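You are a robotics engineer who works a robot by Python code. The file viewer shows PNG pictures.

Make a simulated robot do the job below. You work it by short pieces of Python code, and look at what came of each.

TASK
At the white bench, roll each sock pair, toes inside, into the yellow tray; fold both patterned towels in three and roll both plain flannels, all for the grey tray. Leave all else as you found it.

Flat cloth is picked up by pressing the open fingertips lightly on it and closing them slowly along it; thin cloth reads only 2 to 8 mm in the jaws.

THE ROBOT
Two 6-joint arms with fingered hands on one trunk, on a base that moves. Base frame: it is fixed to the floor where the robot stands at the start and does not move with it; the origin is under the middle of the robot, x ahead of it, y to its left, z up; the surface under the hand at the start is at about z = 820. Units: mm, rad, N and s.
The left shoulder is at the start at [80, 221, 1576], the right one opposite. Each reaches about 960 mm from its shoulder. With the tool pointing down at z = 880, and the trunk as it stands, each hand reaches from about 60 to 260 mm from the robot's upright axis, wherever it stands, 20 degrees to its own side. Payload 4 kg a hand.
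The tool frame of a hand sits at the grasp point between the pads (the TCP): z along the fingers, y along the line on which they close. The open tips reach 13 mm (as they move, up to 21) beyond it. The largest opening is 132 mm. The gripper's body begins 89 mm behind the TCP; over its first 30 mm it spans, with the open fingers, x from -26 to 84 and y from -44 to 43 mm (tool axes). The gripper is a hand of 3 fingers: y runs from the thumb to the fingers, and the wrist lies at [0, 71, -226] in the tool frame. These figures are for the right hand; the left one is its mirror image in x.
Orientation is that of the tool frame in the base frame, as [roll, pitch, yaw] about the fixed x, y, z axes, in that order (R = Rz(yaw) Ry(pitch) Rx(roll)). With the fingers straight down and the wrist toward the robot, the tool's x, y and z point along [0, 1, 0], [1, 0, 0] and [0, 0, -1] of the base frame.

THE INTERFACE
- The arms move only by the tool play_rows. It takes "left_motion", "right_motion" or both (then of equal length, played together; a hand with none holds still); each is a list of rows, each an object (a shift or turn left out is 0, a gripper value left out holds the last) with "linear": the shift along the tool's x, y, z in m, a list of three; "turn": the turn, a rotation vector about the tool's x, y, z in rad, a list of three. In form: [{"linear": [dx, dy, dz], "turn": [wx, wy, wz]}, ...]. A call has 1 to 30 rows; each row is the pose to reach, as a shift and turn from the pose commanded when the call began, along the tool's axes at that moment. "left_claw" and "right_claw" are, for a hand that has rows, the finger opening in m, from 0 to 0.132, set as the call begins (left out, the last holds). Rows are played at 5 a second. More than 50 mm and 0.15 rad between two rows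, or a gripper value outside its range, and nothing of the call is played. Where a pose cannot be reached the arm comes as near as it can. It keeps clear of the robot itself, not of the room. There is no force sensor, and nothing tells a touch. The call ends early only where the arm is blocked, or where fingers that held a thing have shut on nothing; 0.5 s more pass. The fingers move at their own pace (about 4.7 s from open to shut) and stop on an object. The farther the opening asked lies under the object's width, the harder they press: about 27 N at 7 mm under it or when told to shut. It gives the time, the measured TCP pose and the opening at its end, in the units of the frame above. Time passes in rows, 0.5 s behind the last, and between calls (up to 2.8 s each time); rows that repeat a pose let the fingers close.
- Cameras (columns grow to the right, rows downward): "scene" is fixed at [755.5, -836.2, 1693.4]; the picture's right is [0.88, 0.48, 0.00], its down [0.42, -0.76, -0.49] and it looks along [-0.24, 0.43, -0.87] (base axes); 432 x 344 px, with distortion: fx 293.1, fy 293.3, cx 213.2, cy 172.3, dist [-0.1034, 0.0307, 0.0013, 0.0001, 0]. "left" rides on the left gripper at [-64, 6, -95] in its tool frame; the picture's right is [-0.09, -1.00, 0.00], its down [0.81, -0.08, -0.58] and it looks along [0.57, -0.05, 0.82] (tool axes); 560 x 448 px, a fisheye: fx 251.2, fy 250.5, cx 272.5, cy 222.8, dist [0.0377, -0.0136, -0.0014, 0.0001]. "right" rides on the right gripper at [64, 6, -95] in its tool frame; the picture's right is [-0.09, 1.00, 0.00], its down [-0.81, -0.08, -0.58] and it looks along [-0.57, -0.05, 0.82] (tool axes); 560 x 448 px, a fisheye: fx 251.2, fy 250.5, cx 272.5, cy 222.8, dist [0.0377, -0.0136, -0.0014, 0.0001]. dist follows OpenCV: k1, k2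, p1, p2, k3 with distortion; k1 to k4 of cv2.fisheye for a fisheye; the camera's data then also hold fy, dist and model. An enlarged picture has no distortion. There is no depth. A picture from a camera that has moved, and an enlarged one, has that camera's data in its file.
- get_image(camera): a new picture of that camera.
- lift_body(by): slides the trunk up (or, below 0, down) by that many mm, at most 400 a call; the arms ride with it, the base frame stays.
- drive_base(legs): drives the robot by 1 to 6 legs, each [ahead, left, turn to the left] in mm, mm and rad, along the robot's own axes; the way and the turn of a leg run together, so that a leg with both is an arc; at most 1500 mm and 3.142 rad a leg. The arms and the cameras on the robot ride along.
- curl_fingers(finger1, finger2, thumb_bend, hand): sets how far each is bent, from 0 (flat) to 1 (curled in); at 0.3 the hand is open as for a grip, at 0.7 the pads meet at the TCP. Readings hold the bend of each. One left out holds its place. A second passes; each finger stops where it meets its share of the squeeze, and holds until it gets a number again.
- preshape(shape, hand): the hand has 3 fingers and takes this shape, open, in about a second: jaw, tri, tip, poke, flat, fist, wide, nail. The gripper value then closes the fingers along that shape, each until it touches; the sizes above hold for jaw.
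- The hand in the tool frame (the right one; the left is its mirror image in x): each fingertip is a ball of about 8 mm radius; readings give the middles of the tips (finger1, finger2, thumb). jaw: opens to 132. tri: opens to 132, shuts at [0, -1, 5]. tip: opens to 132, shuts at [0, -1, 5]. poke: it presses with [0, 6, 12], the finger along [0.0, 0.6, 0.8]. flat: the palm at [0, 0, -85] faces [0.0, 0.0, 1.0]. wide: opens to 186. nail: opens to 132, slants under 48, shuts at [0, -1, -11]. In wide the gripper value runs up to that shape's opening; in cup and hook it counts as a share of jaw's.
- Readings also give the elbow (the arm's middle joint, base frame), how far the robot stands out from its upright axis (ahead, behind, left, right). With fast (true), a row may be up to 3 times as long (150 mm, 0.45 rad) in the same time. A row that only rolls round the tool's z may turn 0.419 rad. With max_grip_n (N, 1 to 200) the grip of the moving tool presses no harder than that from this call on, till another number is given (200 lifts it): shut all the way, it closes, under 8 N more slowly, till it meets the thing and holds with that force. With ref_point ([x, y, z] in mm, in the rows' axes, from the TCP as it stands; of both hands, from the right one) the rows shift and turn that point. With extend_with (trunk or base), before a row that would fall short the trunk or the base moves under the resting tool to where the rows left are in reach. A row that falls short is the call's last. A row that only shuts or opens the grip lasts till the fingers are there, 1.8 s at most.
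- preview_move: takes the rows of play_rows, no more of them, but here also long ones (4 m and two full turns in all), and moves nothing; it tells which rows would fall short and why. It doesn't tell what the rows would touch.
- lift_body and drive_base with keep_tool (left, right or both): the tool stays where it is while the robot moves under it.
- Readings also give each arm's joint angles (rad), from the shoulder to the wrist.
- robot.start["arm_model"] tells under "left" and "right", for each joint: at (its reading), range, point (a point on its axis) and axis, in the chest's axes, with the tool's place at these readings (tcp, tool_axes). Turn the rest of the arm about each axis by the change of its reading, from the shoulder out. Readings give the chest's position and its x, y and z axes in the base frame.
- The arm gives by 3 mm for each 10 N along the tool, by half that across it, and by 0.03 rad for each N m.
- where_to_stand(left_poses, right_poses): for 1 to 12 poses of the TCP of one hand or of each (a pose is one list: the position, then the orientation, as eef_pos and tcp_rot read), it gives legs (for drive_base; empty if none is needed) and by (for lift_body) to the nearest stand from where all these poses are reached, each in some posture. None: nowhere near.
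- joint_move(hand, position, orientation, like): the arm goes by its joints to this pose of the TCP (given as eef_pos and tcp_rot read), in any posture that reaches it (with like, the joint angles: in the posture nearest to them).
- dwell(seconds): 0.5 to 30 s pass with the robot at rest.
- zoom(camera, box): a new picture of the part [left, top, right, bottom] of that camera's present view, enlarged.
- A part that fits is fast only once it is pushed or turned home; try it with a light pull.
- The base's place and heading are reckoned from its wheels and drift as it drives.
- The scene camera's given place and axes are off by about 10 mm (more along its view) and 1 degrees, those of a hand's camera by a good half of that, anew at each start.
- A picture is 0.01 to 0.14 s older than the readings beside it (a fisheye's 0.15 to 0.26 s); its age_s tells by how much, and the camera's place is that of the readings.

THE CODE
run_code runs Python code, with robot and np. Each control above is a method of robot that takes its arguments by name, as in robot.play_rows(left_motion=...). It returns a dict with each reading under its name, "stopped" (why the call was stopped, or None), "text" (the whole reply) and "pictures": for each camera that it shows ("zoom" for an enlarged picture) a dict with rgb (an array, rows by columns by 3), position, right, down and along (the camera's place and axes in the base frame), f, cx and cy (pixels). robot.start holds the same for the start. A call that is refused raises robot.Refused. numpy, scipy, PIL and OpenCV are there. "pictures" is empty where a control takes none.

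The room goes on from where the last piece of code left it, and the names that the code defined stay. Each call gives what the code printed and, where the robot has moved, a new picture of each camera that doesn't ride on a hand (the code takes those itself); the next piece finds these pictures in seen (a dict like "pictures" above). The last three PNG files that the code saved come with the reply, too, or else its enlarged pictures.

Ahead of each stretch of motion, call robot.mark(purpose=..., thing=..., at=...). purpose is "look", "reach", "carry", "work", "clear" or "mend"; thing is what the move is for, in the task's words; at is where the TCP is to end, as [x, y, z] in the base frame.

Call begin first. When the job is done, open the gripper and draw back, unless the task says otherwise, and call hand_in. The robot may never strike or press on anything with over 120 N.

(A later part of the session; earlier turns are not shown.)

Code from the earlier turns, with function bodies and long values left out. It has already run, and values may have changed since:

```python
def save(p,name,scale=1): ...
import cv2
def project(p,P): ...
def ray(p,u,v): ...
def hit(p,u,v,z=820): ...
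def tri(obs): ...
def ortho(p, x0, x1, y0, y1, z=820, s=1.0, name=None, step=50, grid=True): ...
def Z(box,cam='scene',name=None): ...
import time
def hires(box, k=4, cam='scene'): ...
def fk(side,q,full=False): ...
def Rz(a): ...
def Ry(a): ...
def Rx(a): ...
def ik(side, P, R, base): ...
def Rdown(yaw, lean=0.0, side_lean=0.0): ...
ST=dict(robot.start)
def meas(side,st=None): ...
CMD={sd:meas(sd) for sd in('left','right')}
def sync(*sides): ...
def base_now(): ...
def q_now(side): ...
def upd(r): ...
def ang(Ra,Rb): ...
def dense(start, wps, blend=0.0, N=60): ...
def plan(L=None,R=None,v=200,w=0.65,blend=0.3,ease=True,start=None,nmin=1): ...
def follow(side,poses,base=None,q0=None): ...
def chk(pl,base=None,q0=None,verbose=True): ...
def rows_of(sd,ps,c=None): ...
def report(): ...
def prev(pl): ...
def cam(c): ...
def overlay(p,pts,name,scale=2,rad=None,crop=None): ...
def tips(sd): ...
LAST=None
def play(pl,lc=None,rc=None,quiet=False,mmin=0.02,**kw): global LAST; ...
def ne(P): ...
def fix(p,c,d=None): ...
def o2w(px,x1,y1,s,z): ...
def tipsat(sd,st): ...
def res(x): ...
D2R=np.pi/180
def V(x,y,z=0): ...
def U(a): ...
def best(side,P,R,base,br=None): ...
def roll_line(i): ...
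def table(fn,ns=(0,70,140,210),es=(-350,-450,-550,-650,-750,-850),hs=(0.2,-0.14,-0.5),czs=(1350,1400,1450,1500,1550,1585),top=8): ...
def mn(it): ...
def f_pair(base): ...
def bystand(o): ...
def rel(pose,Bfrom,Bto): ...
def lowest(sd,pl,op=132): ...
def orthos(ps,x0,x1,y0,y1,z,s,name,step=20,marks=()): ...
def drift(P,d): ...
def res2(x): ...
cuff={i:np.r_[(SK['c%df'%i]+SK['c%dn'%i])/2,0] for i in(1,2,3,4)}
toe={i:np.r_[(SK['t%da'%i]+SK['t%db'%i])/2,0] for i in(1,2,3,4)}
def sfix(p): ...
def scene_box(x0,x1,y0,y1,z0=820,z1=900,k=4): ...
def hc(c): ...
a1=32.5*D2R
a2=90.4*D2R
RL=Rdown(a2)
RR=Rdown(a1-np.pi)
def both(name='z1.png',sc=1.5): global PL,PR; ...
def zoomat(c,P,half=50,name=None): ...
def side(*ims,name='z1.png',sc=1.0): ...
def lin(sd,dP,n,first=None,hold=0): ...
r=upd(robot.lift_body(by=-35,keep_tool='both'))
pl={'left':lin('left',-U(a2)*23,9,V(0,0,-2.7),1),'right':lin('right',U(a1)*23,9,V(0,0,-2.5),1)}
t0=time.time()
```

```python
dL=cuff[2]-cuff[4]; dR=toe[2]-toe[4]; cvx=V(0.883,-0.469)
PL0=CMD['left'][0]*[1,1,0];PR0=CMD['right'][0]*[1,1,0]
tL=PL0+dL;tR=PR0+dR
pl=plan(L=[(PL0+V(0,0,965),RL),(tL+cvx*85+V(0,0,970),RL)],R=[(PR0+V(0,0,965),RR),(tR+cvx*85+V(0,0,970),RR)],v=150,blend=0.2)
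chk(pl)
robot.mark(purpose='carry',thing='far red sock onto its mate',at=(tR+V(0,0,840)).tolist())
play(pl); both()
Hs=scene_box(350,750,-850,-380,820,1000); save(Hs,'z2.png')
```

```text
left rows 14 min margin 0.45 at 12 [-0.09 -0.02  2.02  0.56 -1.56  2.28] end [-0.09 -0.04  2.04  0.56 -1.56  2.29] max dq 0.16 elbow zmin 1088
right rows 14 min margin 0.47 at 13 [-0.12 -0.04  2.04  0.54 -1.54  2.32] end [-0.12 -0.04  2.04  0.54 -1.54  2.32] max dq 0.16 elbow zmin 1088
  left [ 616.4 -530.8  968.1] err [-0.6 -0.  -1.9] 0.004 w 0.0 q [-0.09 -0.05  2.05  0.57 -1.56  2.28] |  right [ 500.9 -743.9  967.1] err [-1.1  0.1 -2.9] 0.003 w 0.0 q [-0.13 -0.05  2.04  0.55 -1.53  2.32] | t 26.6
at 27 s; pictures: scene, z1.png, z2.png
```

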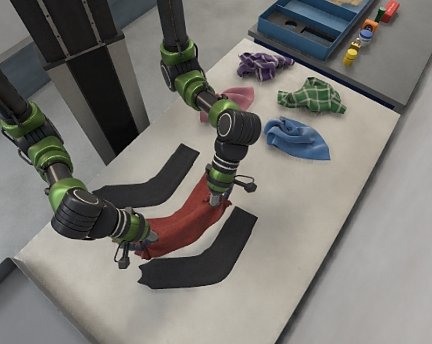

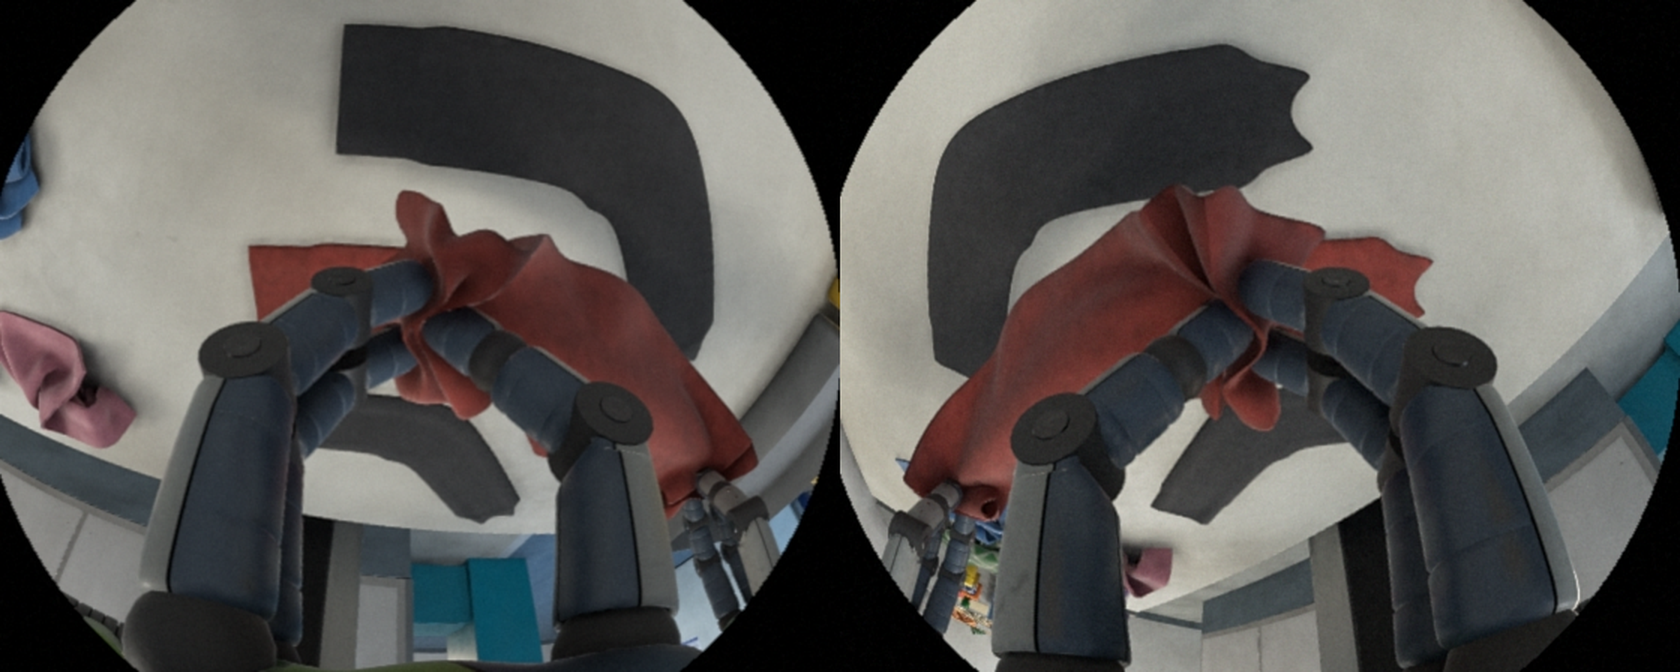

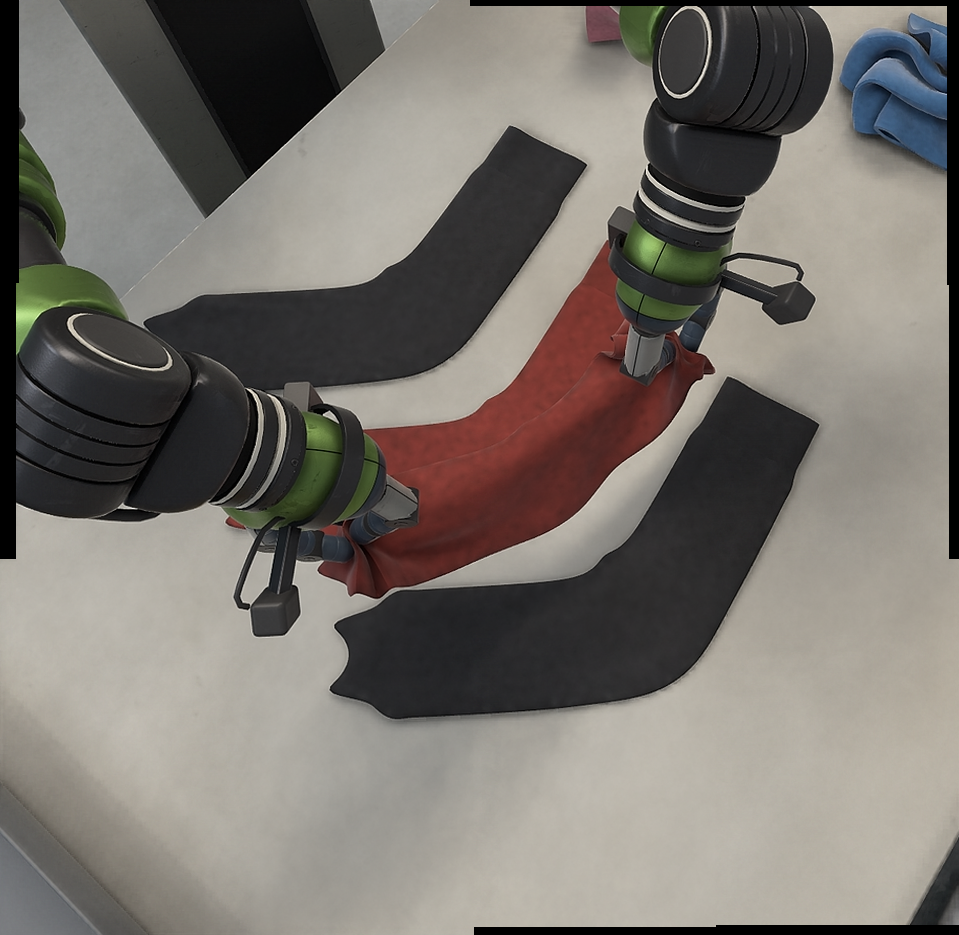

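```python
arc=[(85,928),(72,895),(45,865),(15,849),(0,840)]
pl=plan(L=[(tL+cvx*a+V(0,0,z),RL) for a,z in arc],R=[(tR+cvx*a+V(0,0,z),RR) for a,z in arc],v=90,blend=0.4)
chk(pl); play(pl); both()
Hs=scene_box(330,650,-820,-380,820,860); ortho(Hs,300,650,-830,-380,z=826,s=2.2,name='o1.png')
```

```text
left rows 12 min margin 0.45 at 0 [-0.09 -0.04  2.03  0.56 -1.55  2.28] end [-0.13 -0.31  1.9   0.59 -1.21  2.09] max dq 0.04 elbow zmin 1088
right rows 12 min margin 0.47 at 0 [-0.12 -0.04  2.03  0.54 -1.53  2.31] end [-0.16 -0.31  1.9   0.57 -1.18  2.13] max dq 0.04 elbow zmin 1088
  left [ 540.7 -491.6  840.1] err [-1.2 -0.7  0.1] 0.007 w 0.0 q [-0.12 -0.32  1.91  0.6  -1.2   2.09] |  right [ 426.2 -703.8  838.9] err [-0.8  0.4 -1.1] 0.004 w 0.0 q [-0.17 -0.31  1.9   0.58 -1.17  2.13] | t 29.6
at 30 s; pictures: scene, z1.png, o1.png
```

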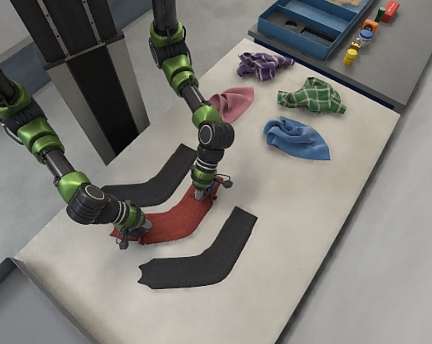

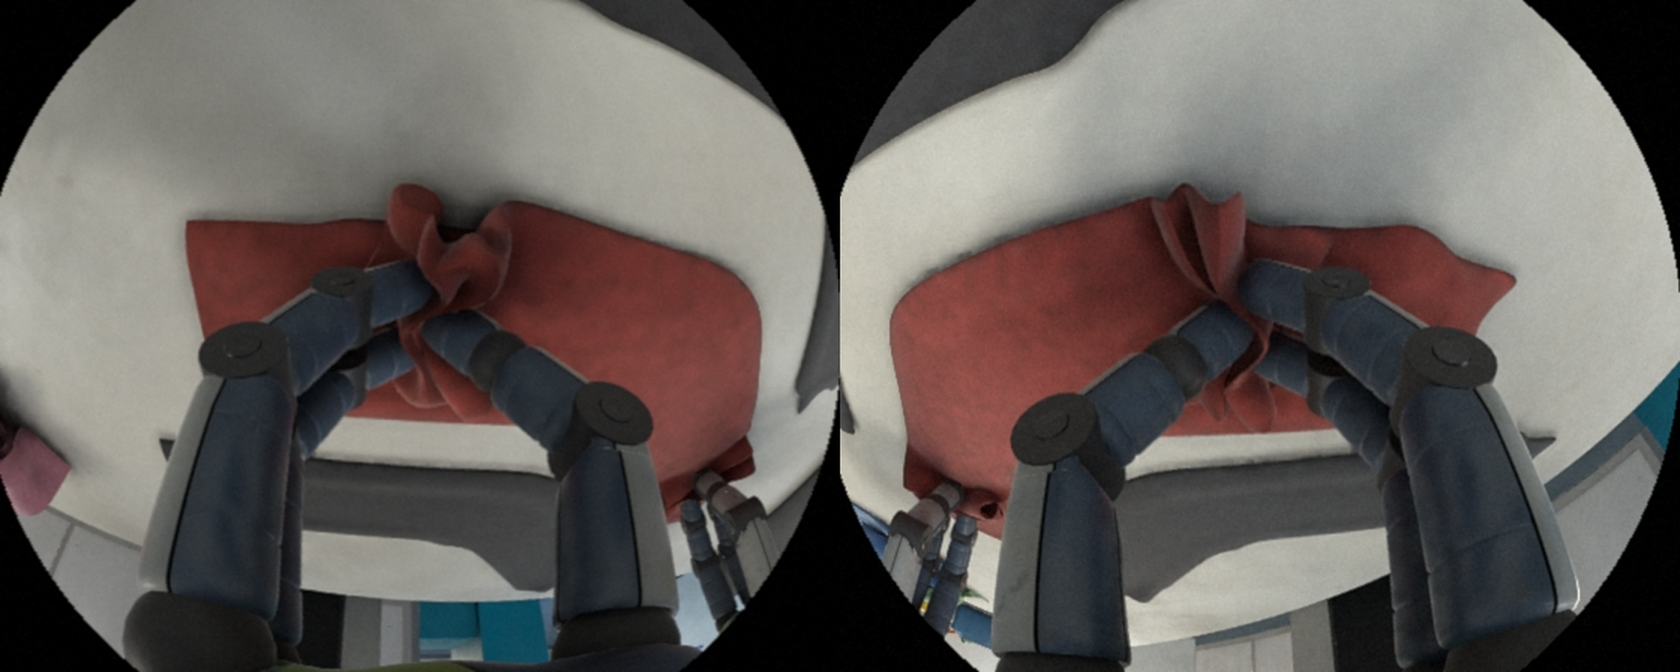

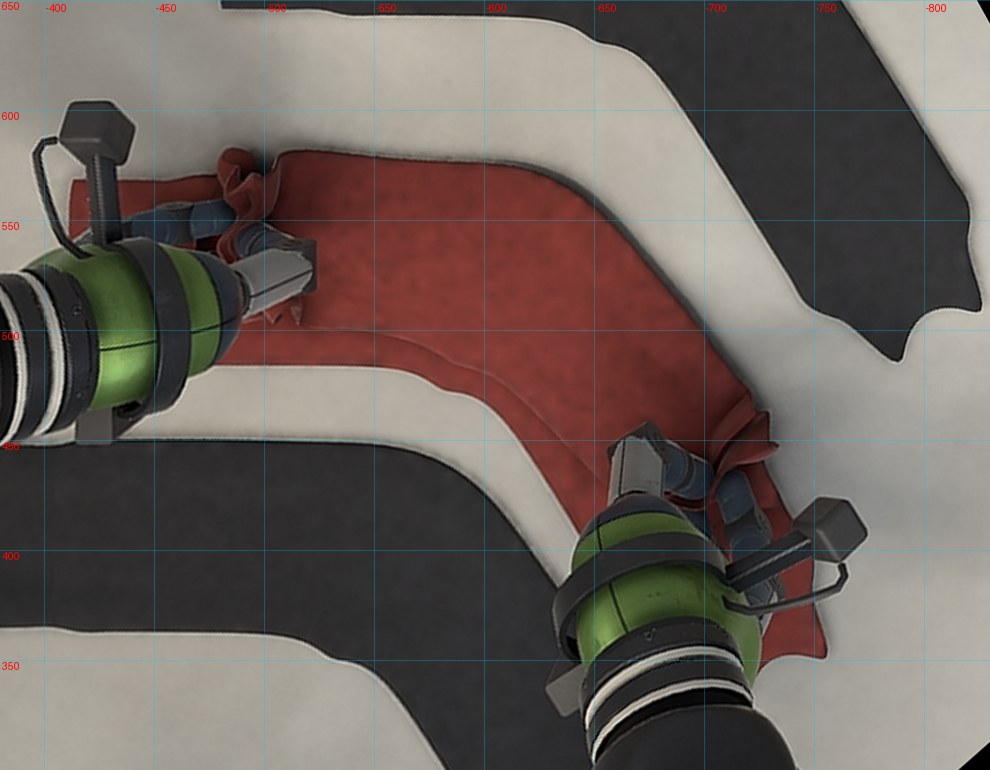

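```python
up=[(14,855),(42,885),(62,925),(60,945)]
tL2=tL+V(-13,6.5);tR2=tR+V(-15,10)
arc=[(69,925),(58,893),(36,866),(12,849),(0,840)]
pl=plan(L=[(tL+cvx*a+V(0,0,z),RL) for a,z in up]+[(tL2+cvx*a+V(0,0,z),RL) for a,z in arc],R=[(tR+cvx*a+V(0,0,z),RR) for a,z in up]+[(tR2+cvx*a+V(0,0,z),RR) for a,z in arc],v=80,blend=0.3)
robot.mark(purpose='mend',thing='red sock squarely onto its mate',at=(tR2+V(0,0,840)).tolist())
chk(pl); play(pl); both()
Hs=scene_box(330,650,-820,-380,820,860); ortho(Hs,300,650,-830,-380,z=826,s=2.2,name='o1.png')
```

```text
left rows 19 min margin 0.53 at 8 [-0.1  -0.12  2.03  0.56 -1.48  2.24] end [-0.13 -0.34  1.93  0.59 -1.19  2.09] max dq 0.04 elbow zmin 1088
right rows 19 min margin 0.54 at 8 [-0.13 -0.12  2.03  0.54 -1.46  2.28] end [-0.18 -0.35  1.93  0.57 -1.16  2.14] max dq 0.04 elbow zmin 1088
  left [ 527.6 -484.3  840. ] err [-1.3  0.1  0. ] 0.007 w 0.0 q [-0.13 -0.35  1.94  0.6  -1.19  2.09] |  right [ 411.2 -693.7  838.8] err [-0.8  0.5 -1.2] 0.004 w 0.0 q [-0.19 -0.36  1.94  0.57 -1.15  2.15] | t 33.9
at 34 s; pictures: scene, z1.png, o1.png
```

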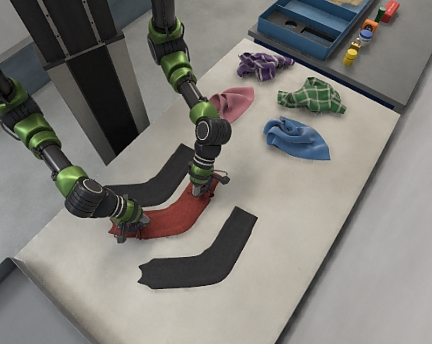

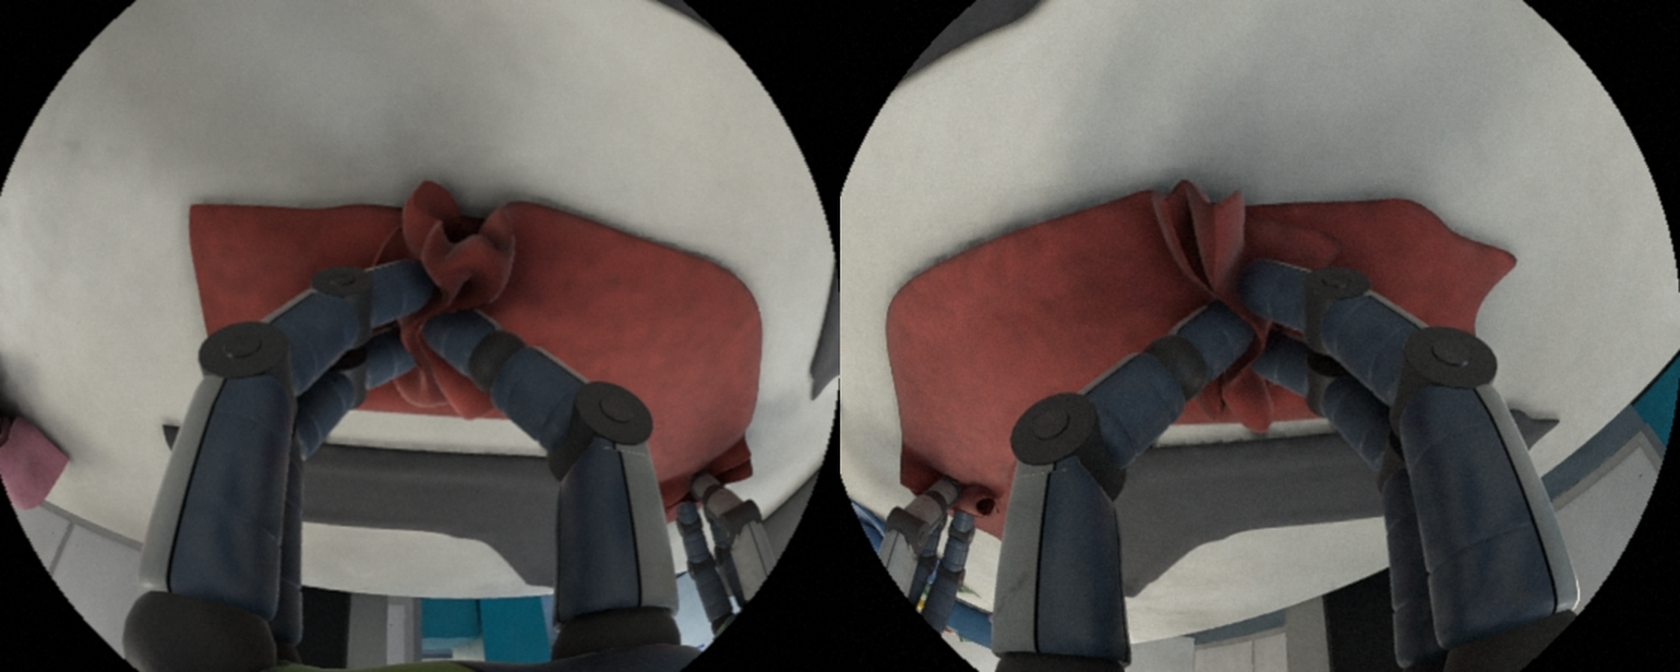

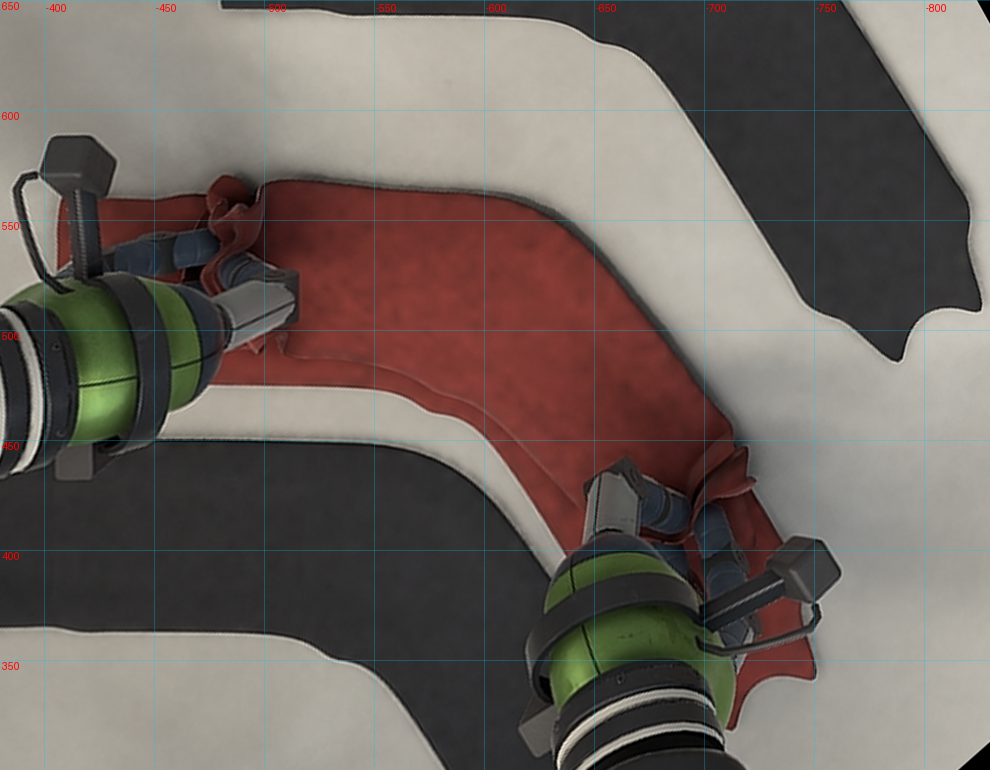

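```python
pl={'left':lin('left',U(a2)*27,10,V(0,0,0.3),1),'right':lin('right',-U(a1)*27,10,V(0,0,0.3),1)}
robot.mark(purpose='clear',thing='red sock pair',at=pl['right'][-1][0].tolist())
play(pl,lc=58,rc=58); both()
```

```text
left [ 527.8 -457.6  838.7] err [-1.  -0.2 -1.6] 0.006 w 32.4 q [-0.03 -0.39  1.96  0.63 -1.23  2.  ] |  right [ 388.  -707.6  838.3] err [-1.2  1.1 -2. ] 0.004 w 30.7 q [-0.1  -0.4   1.96  0.61 -1.18  2.06] | t 37.5
at 37 s; pictures: scene, z1.png
```

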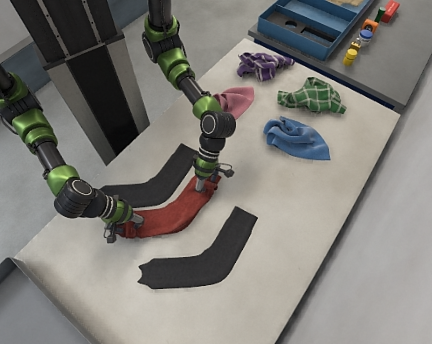

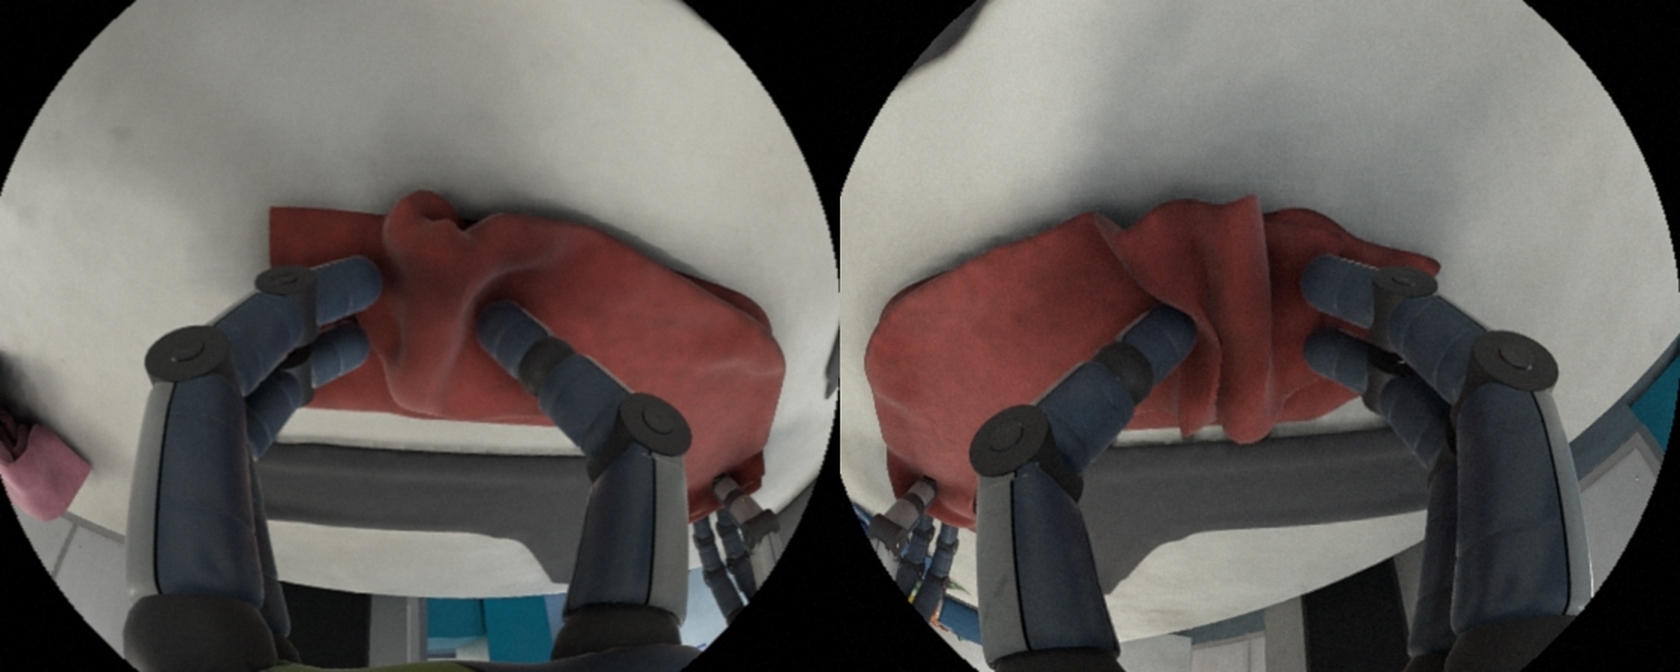

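```python
print(LAST['text'])
both()
Hs=scene_box(300,650,-820,-380,820,860); ortho(Hs,280,650,-830,-380,z=826,s=2.2,name='o1.png')
r=robot.get_image(camera='left'); print(r['text'])
```

```text
time: 37.5
left_eef_pos: [527.8, -457.6, 838.7]
left_tcp_rot: [-3.14, -0.002, -3.129]
left_width: 32.4
left_shape: jaw
left_bend: [0.63, 0.61, 0.59]
left_fingertips: [[-12.0, 20.6, 4.4], [12.2, 22.1, 4.5], [-0.2, -26.4, 4.0]]
left_joint angles: [-0.031, -0.391, 0.0, 1.958, 0.628, -1.234, 1.995]
left_elbow: [231.0, -215.0, 1104.0]
right_eef_pos: [388.0, -707.6, 838.3]
right_tcp_rot: [-3.138, 0.002, -1.004]
right_width: 30.7
right_shape: jaw
right_bend: [0.62, 0.62, 0.6]
right_fingertips: [[11.7, 21.6, 4.8], [-11.9, 21.8, 5.0], [0.6, -26.0, 3.5]]
right_joint angles: [-0.099, -0.405, 0.0, 1.965, 0.607, -1.183, 2.058]
right_elbow: [12.0, -615.0, 1105.0]
left joints allow a turn about the tool's z of: [1.222, -0.698]
right joints allow a turn about the tool's z of: [0.524, -1.222]
trunk travel left (down, up): [-717.0, 123.0]
robot x, y, heading: [150.3, -426.4, -0.491]
stands out: [430.0, 290.0, 300.0, 300.0]
chest position: [150.3, -426.5, 1464.6]
chest axes: [[0.8814, -0.4723, -0.0005], [0.4723, 0.8814, 0.0], [0.0004, -0.0003, 1.0]]
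taken
at 37 s; pictures: z1.png, o1.png
```

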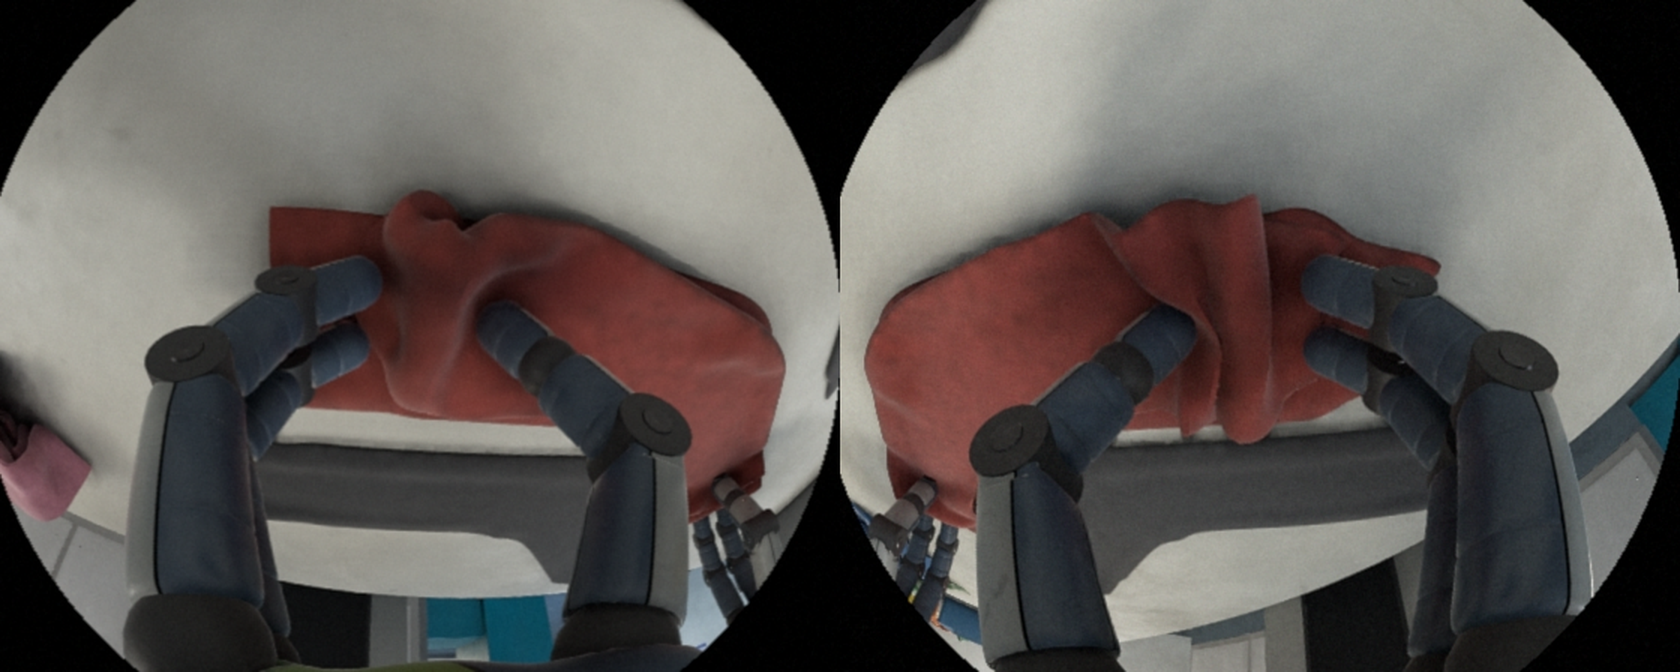

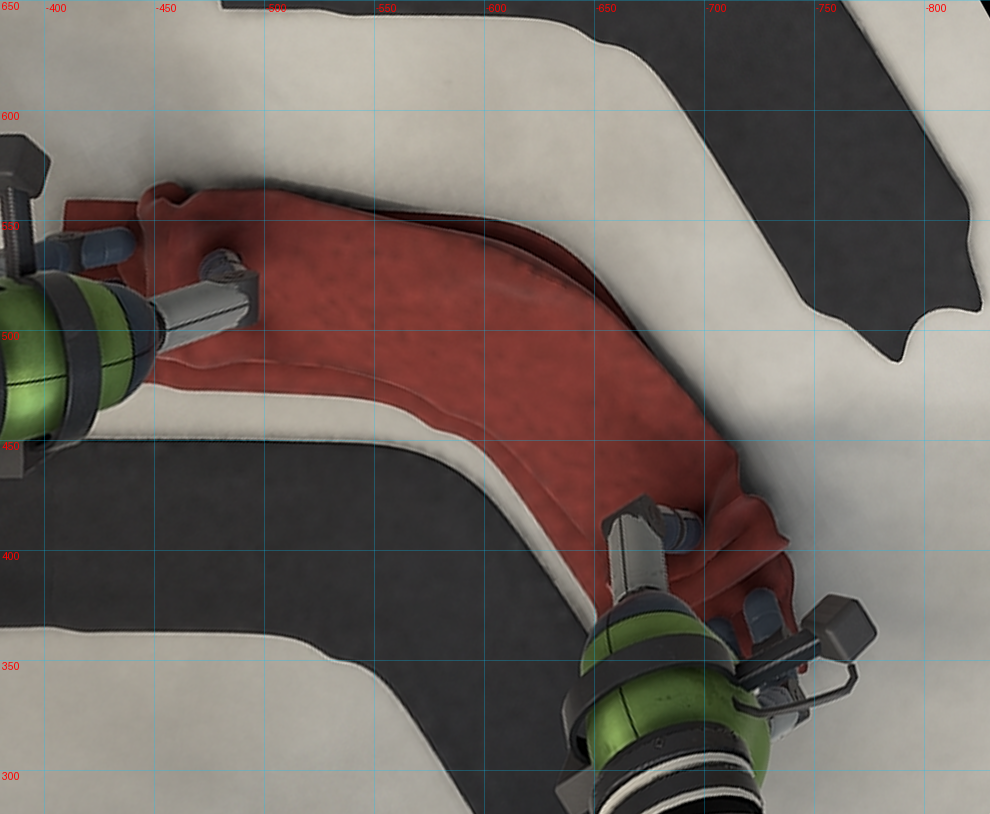

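```python
pl={'left':lin('left',U(a2)*4,6,V(0,0,1.0),1),'right':lin('right',-U(a1)*4,6,V(0,0,1.2),1)}
play(pl,lc=62,rc=62,max_grip_n=200); both()
print(ST['left_bend'],ST['right_bend'])
```

```text
left [ 528.  -453.5  838.9] err [-0.7 -0.1 -2.4] 0.006 w 61.7 q [-0.02 -0.4   1.96  0.63 -1.24  1.98] |  right [ 384.8 -710.2  839.3] err [-1.   0.6 -2.2] 0.003 w 62.2 q [-0.09 -0.41  1.97  0.61 -1.2   2.05] | t 39.7
[0.51, 0.51, 0.51] [0.51, 0.51, 0.51]
at 40 s; pictures: scene, z1.png
```

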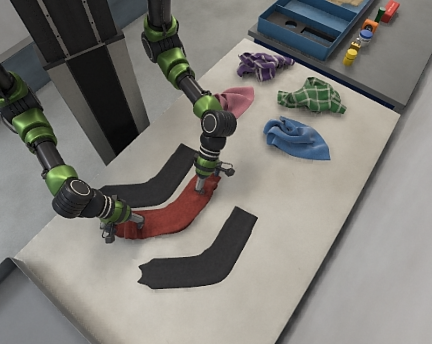

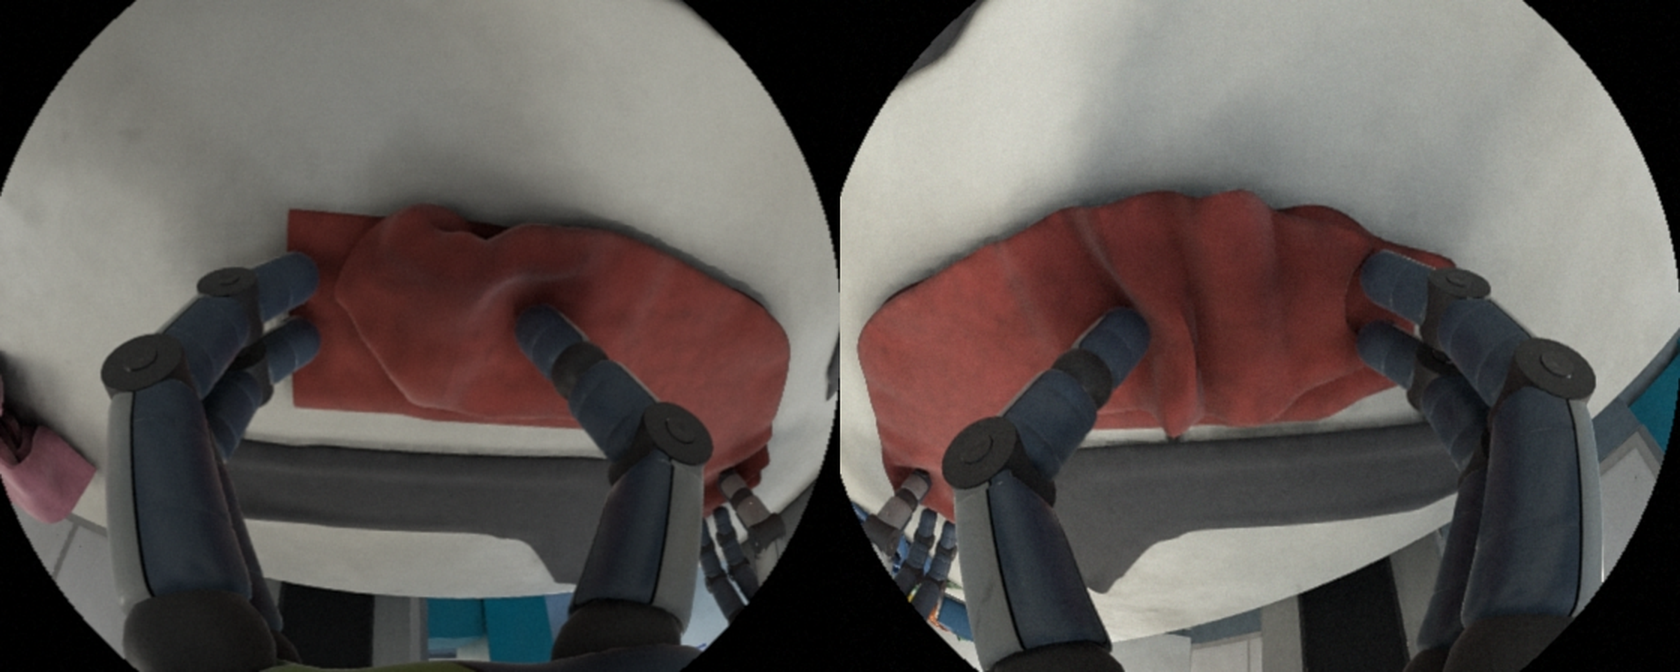

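```python
PLc=CMD['left'][0];PRc=CMD['right'][0]
pl=plan(L=[(PLc+V(0,0,30),RL),(PLc+V(10,45,90),RL)],R=[(PRc+V(0,0,20),RR),(PRc-U(a1)*20+V(0,0,45),RR)],v=150)
robot.mark(purpose='clear',thing='red sock pair',at=pl['left'][-1][0].tolist())
play(pl); both()
Hs=scene_box(300,650,-820,-380,820,860); ortho(Hs,280,650,-830,-380,z=826,s=2.2,name='o1.png')
```

```text
left [ 537.3 -408.2  929.2] err [-1.4  0.2 -2.1] 0.006 w 61.7 q [ 0.18 -0.42  2.24  0.66 -1.56  1.97] |  right [ 368.7 -720.8  883.4] err [-0.3  0.8 -3.1] 0.004 w 62.2 q [-0.01 -0.44  2.12  0.61 -1.33  2.05] | t 41.4
at 41 s; pictures: scene, z1.png, o1.png
```

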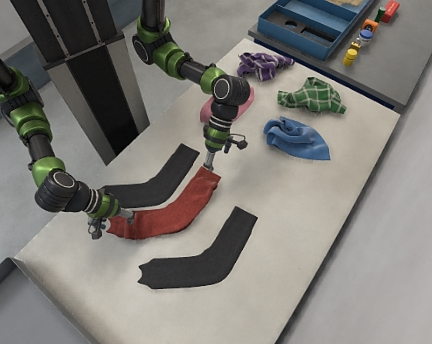

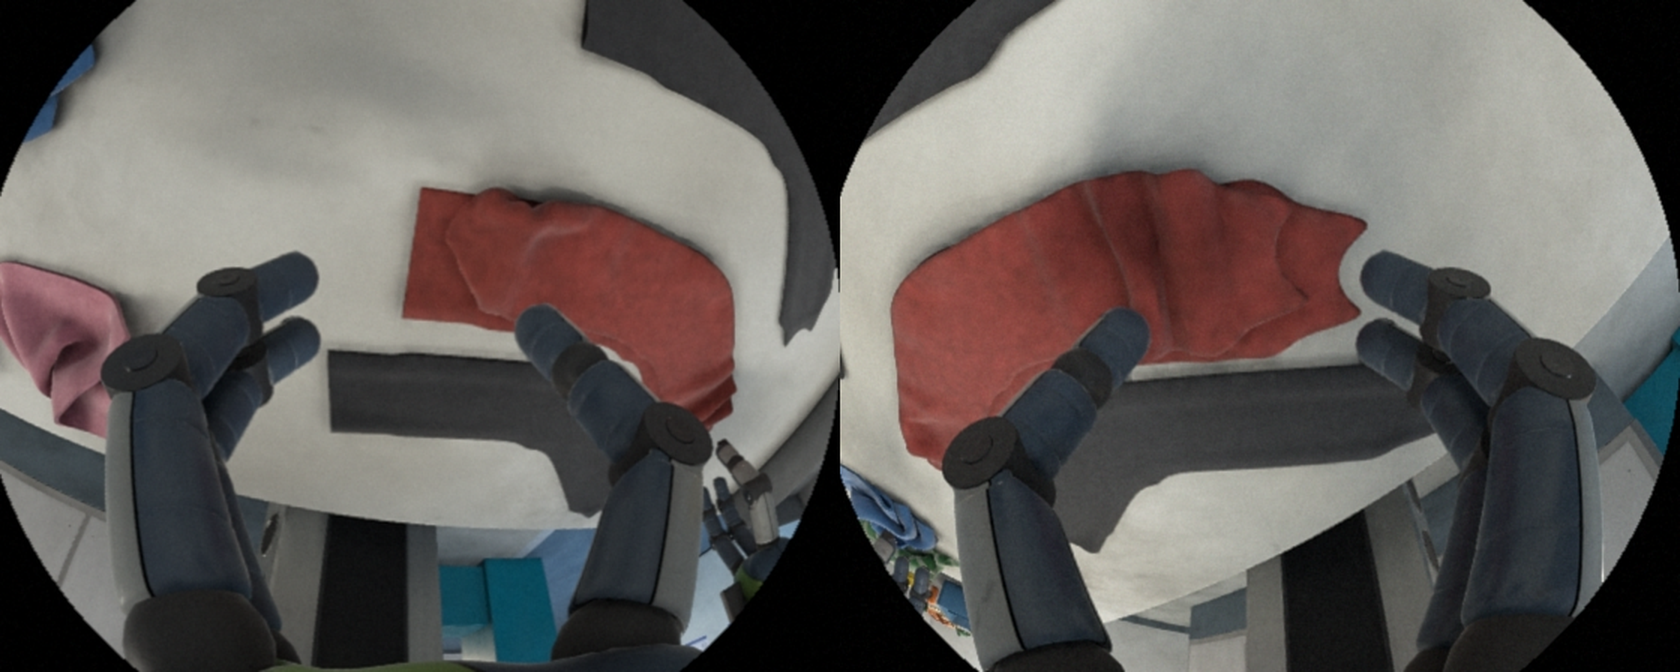

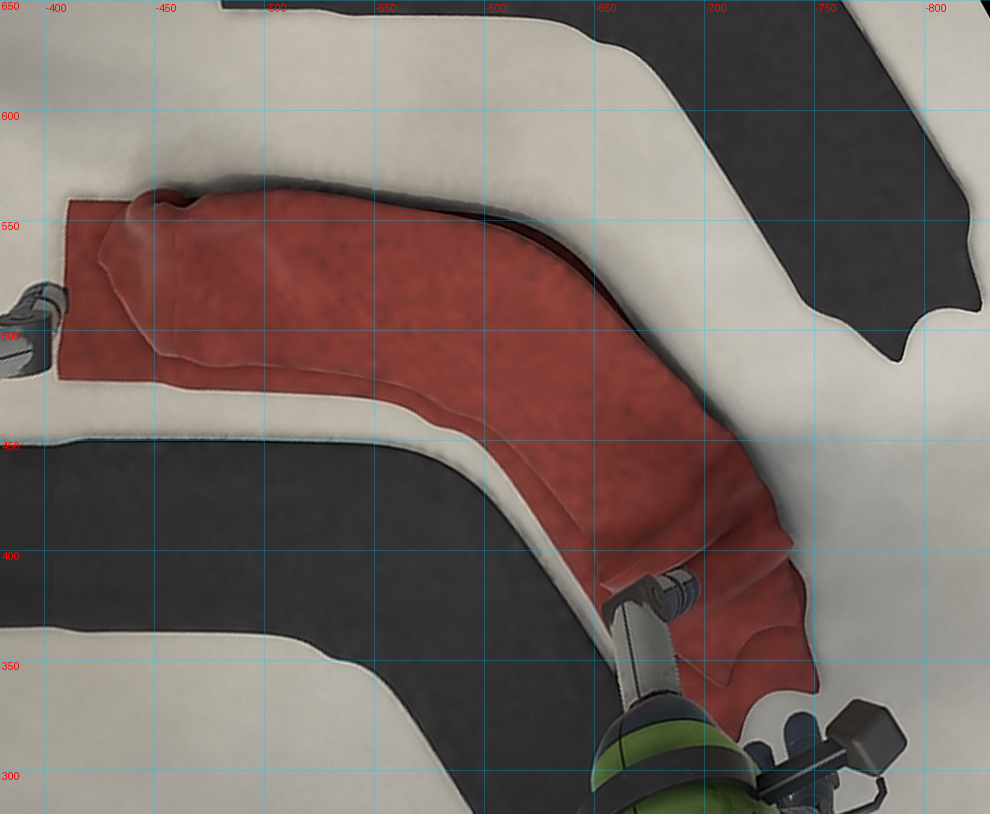

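```python
def intool(p,uv,xp):
    P,R=p['tool']; o=R.T@(p['position']-P); d=R.T@ray(p,*uv); return (o+d*(xp-o[0])/d[0]).round(1)
for nm,pts in {'62':[((1553,362),22),((1461,284),20),((980,447),11)],'0':[((1452,355),22),((1337,281),20),((1051,426),11)]}.items():
    print(nm,[intool(PR,((u-840)/1.5,v/1.5),xp) for (u,v),xp in pts])
print('132',[intool(PR,(u/2,v/2),xp) for (u,v),xp in [((978,492),22),((912,380),20),((181,600),11)]])
side(zoomat('left',meas('right')[0]+V(0,0,50),70),zoomat('right',meas('left')[0]+V(0,0,50),70),zoomat('scene',meas('right')[0]+V(0,0,70),45))
orthos([PR],280,520,-800,-600,826,4,'o1.png')
```

```text
62 [array([ 22. ,  50.7, -49.5]), array([ 20. ,  47.9, -17.9]), array([ 11. , -56.4, -50.4])]
0 [array([ 22. ,  31.9, -44.6]), array([ 20. ,  18.8, -13.2]), array([ 11. , -40.8, -44.2])]
132 [array([ 22.,  54., -52.]), array([ 20. ,  65.7, -19.7]), array([ 11. , -57.1, -51.3])]
at 41 s; pictures: z1.png, o1.png
```

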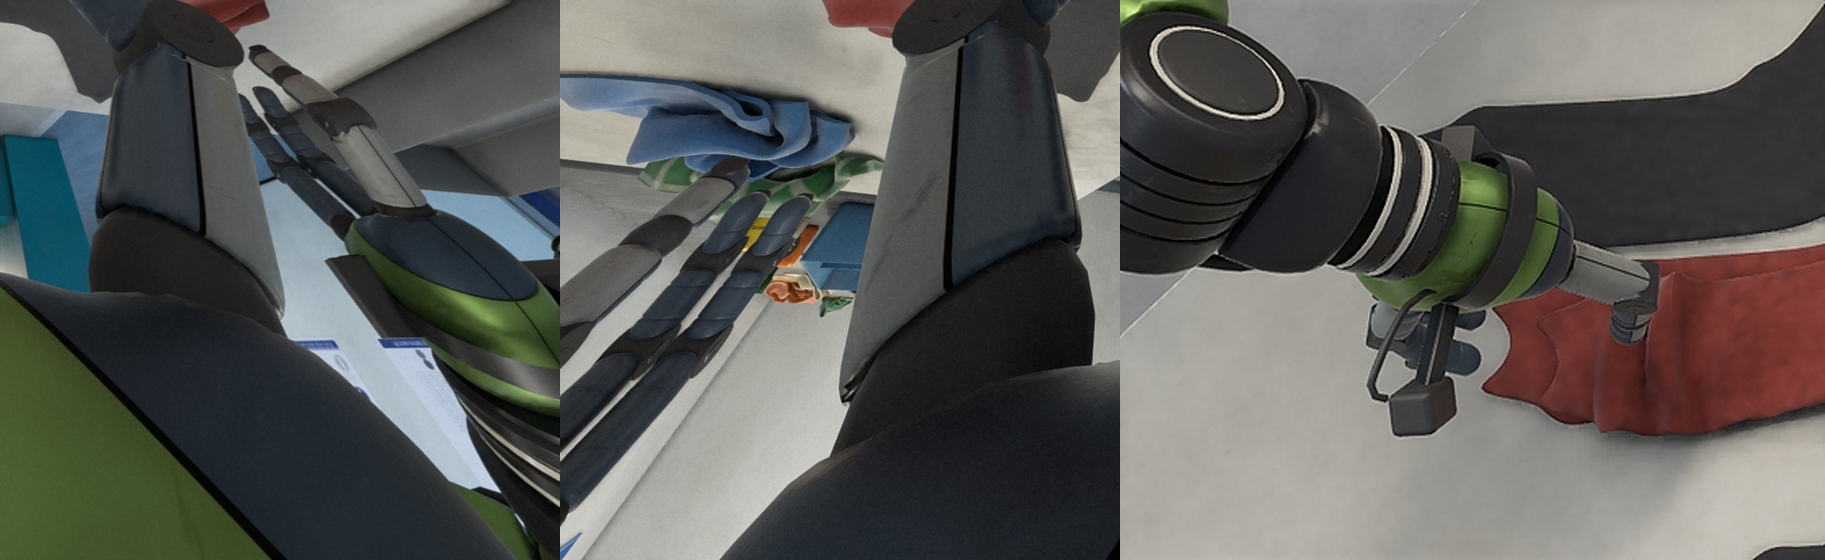

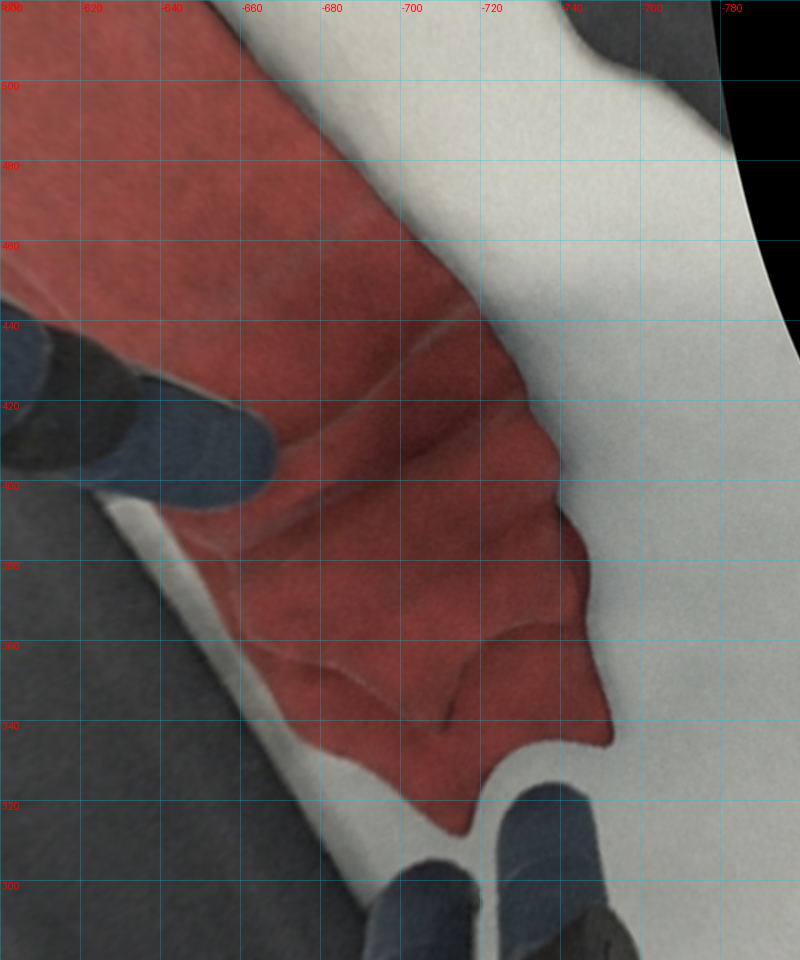

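```python
sync()
ZT=820.3
def tipoff(which,w): return V(0,w/2+8,5) if which=='f' else V(0,-w/2-8.5,4.5) if which=='t' else V(0,0,5)
def at(which,P,R,w): return (np.array(P,float)-R@tipoff(which,w),R)
def wrap(a): return (a+np.pi)%(2*np.pi)-np.pi
def RU(a,l=0.,sl=0.): return Rdown(a-np.pi,l,sl)   # rolling toward a, thumb in front; l>0 leans back
def grip_rows(which,P0,P1,R,w0,w1,hold=0,rate=27.):
    n=max(2,int(np.ceil(abs(w1-w0)/rate/0.2)))
    out=[at(which,np.array(P0)+(np.array(P1)-np.array(P0))*min(1,i/n),R,w0+(w1-w0)*min(1,i/n)) for i in range(1,n+1)]
    return out+[out[-1]]*hold
a=33*D2R; O=V(322.5,-733.5); u=U(a)
def S(s_,z,lat=0): return O+u*s_+U(a+np.pi/2)*lat+V(0,0,z)
R_=RU(a,0.06); w=36
T0=S(66,833)
pl=plan(R=[at('t',T0+V(0,0,14),R_,w),at('t',T0,R_,w)],v=80,nmin=6)
robot.mark(purpose='reach',thing='toes of the red socks',at=pl['right'][-1][0].tolist())
play(pl,rc=w); print(tips('right').round(1))
pl={'right':grip_rows('t',T0,T0,R_,w,0,hold=1)}
play(pl,rc=0); print(tips('right').round(1)); both()
```

```text
left [ 537.4 -408.2  929.3] err [0.1 0.  0.1] 0.000 w 61.7 q [ 0.18 -0.42  2.24  0.66 -1.56  1.98] |  right [ 355.4 -712.5  837.1] err [-0.  -0.4  1.2] 0.007 w 34.8 q [ 0.04 -0.49  2.    0.71 -1.22  1.88] | t 42.8
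[[ 340.6 -735.5  830.7]
 [ 327.  -716.   830.6]
 [ 378.5 -697.9  833.6]]
  left [ 537.4 -408.   929.1] err [ 0.1  0.2 -0.1] 0.000 w 61.7 q [ 0.18 -0.42  2.24  0.66 -1.56  1.98] |  right [ 370.3 -701.9  838. ] err [-0.2  0.4  1. ] 0.007 w 0.0 q [-0.04 -0.47  1.99  0.69 -1.17  1.96] | t 45.1
[[ 372.1 -715.   831.8]
 [ 358.2 -695.3  831.9]
 [ 376.5 -698.   833.4]]
at 46 s; pictures: scene, z1.png
```

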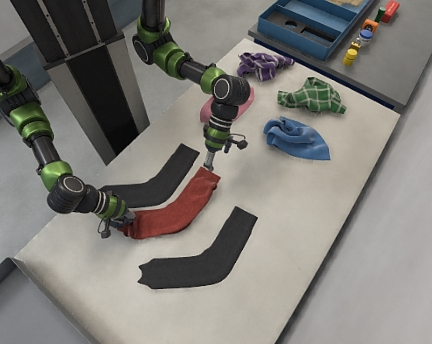

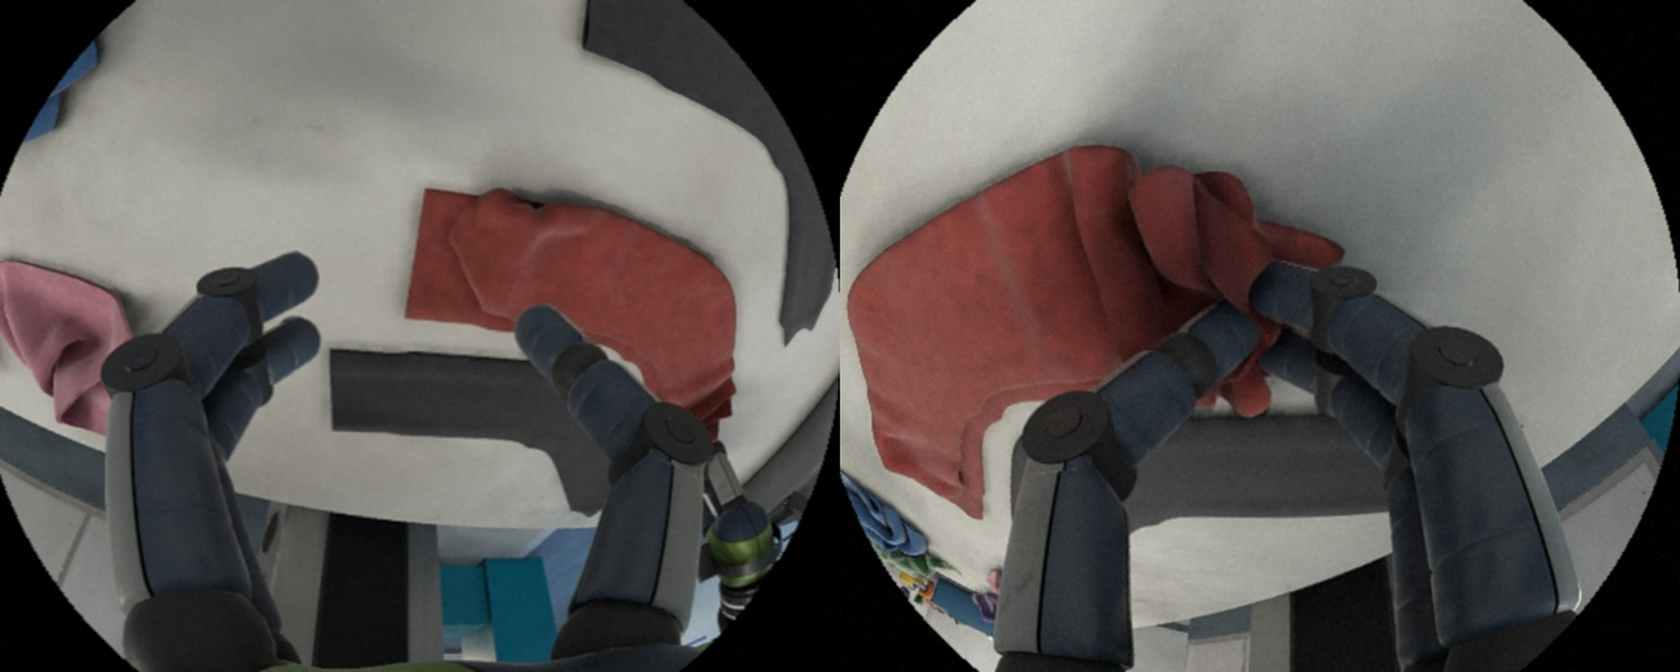

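```python
pl=plan(R=[at('t',S(68,858),RU(a,-0.25),0),at('t',S(88,866),RU(a,-0.65),0),at('t',S(108,850),RU(a,-0.98),0)],v=120,w=0.6,blend=0.4)
chk(pl)
robot.mark(purpose='work',thing='roll the red socks from the toes',at=pl['right'][-1][0].tolist())
play(pl); 
def look3(P,name='z1.png',left=True):
    global PL,PR
    PR=hc('right'); ims=[zoomat('scene',P,30),PR]
    if left: ims.append(zoomat('left',P,45))
    side(*[cv2.resize(i['rgb'],(int(i['rgb'].shape[1]*560/i['rgb'].shape[0]),560),interpolation=cv2.INTER_CUBIC) for i in ims],name=name)
look3(S(95,840))
```

```text
right rows 12 min margin 0.23 at 11 [-0.63  0.13  1.39 -0.12 -1.78  2.7 ] end [-0.63  0.13  1.39 -0.12 -1.78  2.7 ] max dq 0.14 elbow zmin 1088
  left [ 537.8 -408.   929. ] err [ 0.5  0.2 -0.2] 0.000 w 61.7 q [ 0.18 -0.42  2.24  0.66 -1.56  1.98] |  right [ 412.3 -674.9  859.8] err [0.1 0.3 0.2] 0.003 w 0.0 q [-0.65  0.12  1.4  -0.12 -1.78  2.71] | t 48.6
at 49 s; pictures: scene, z1.png
```

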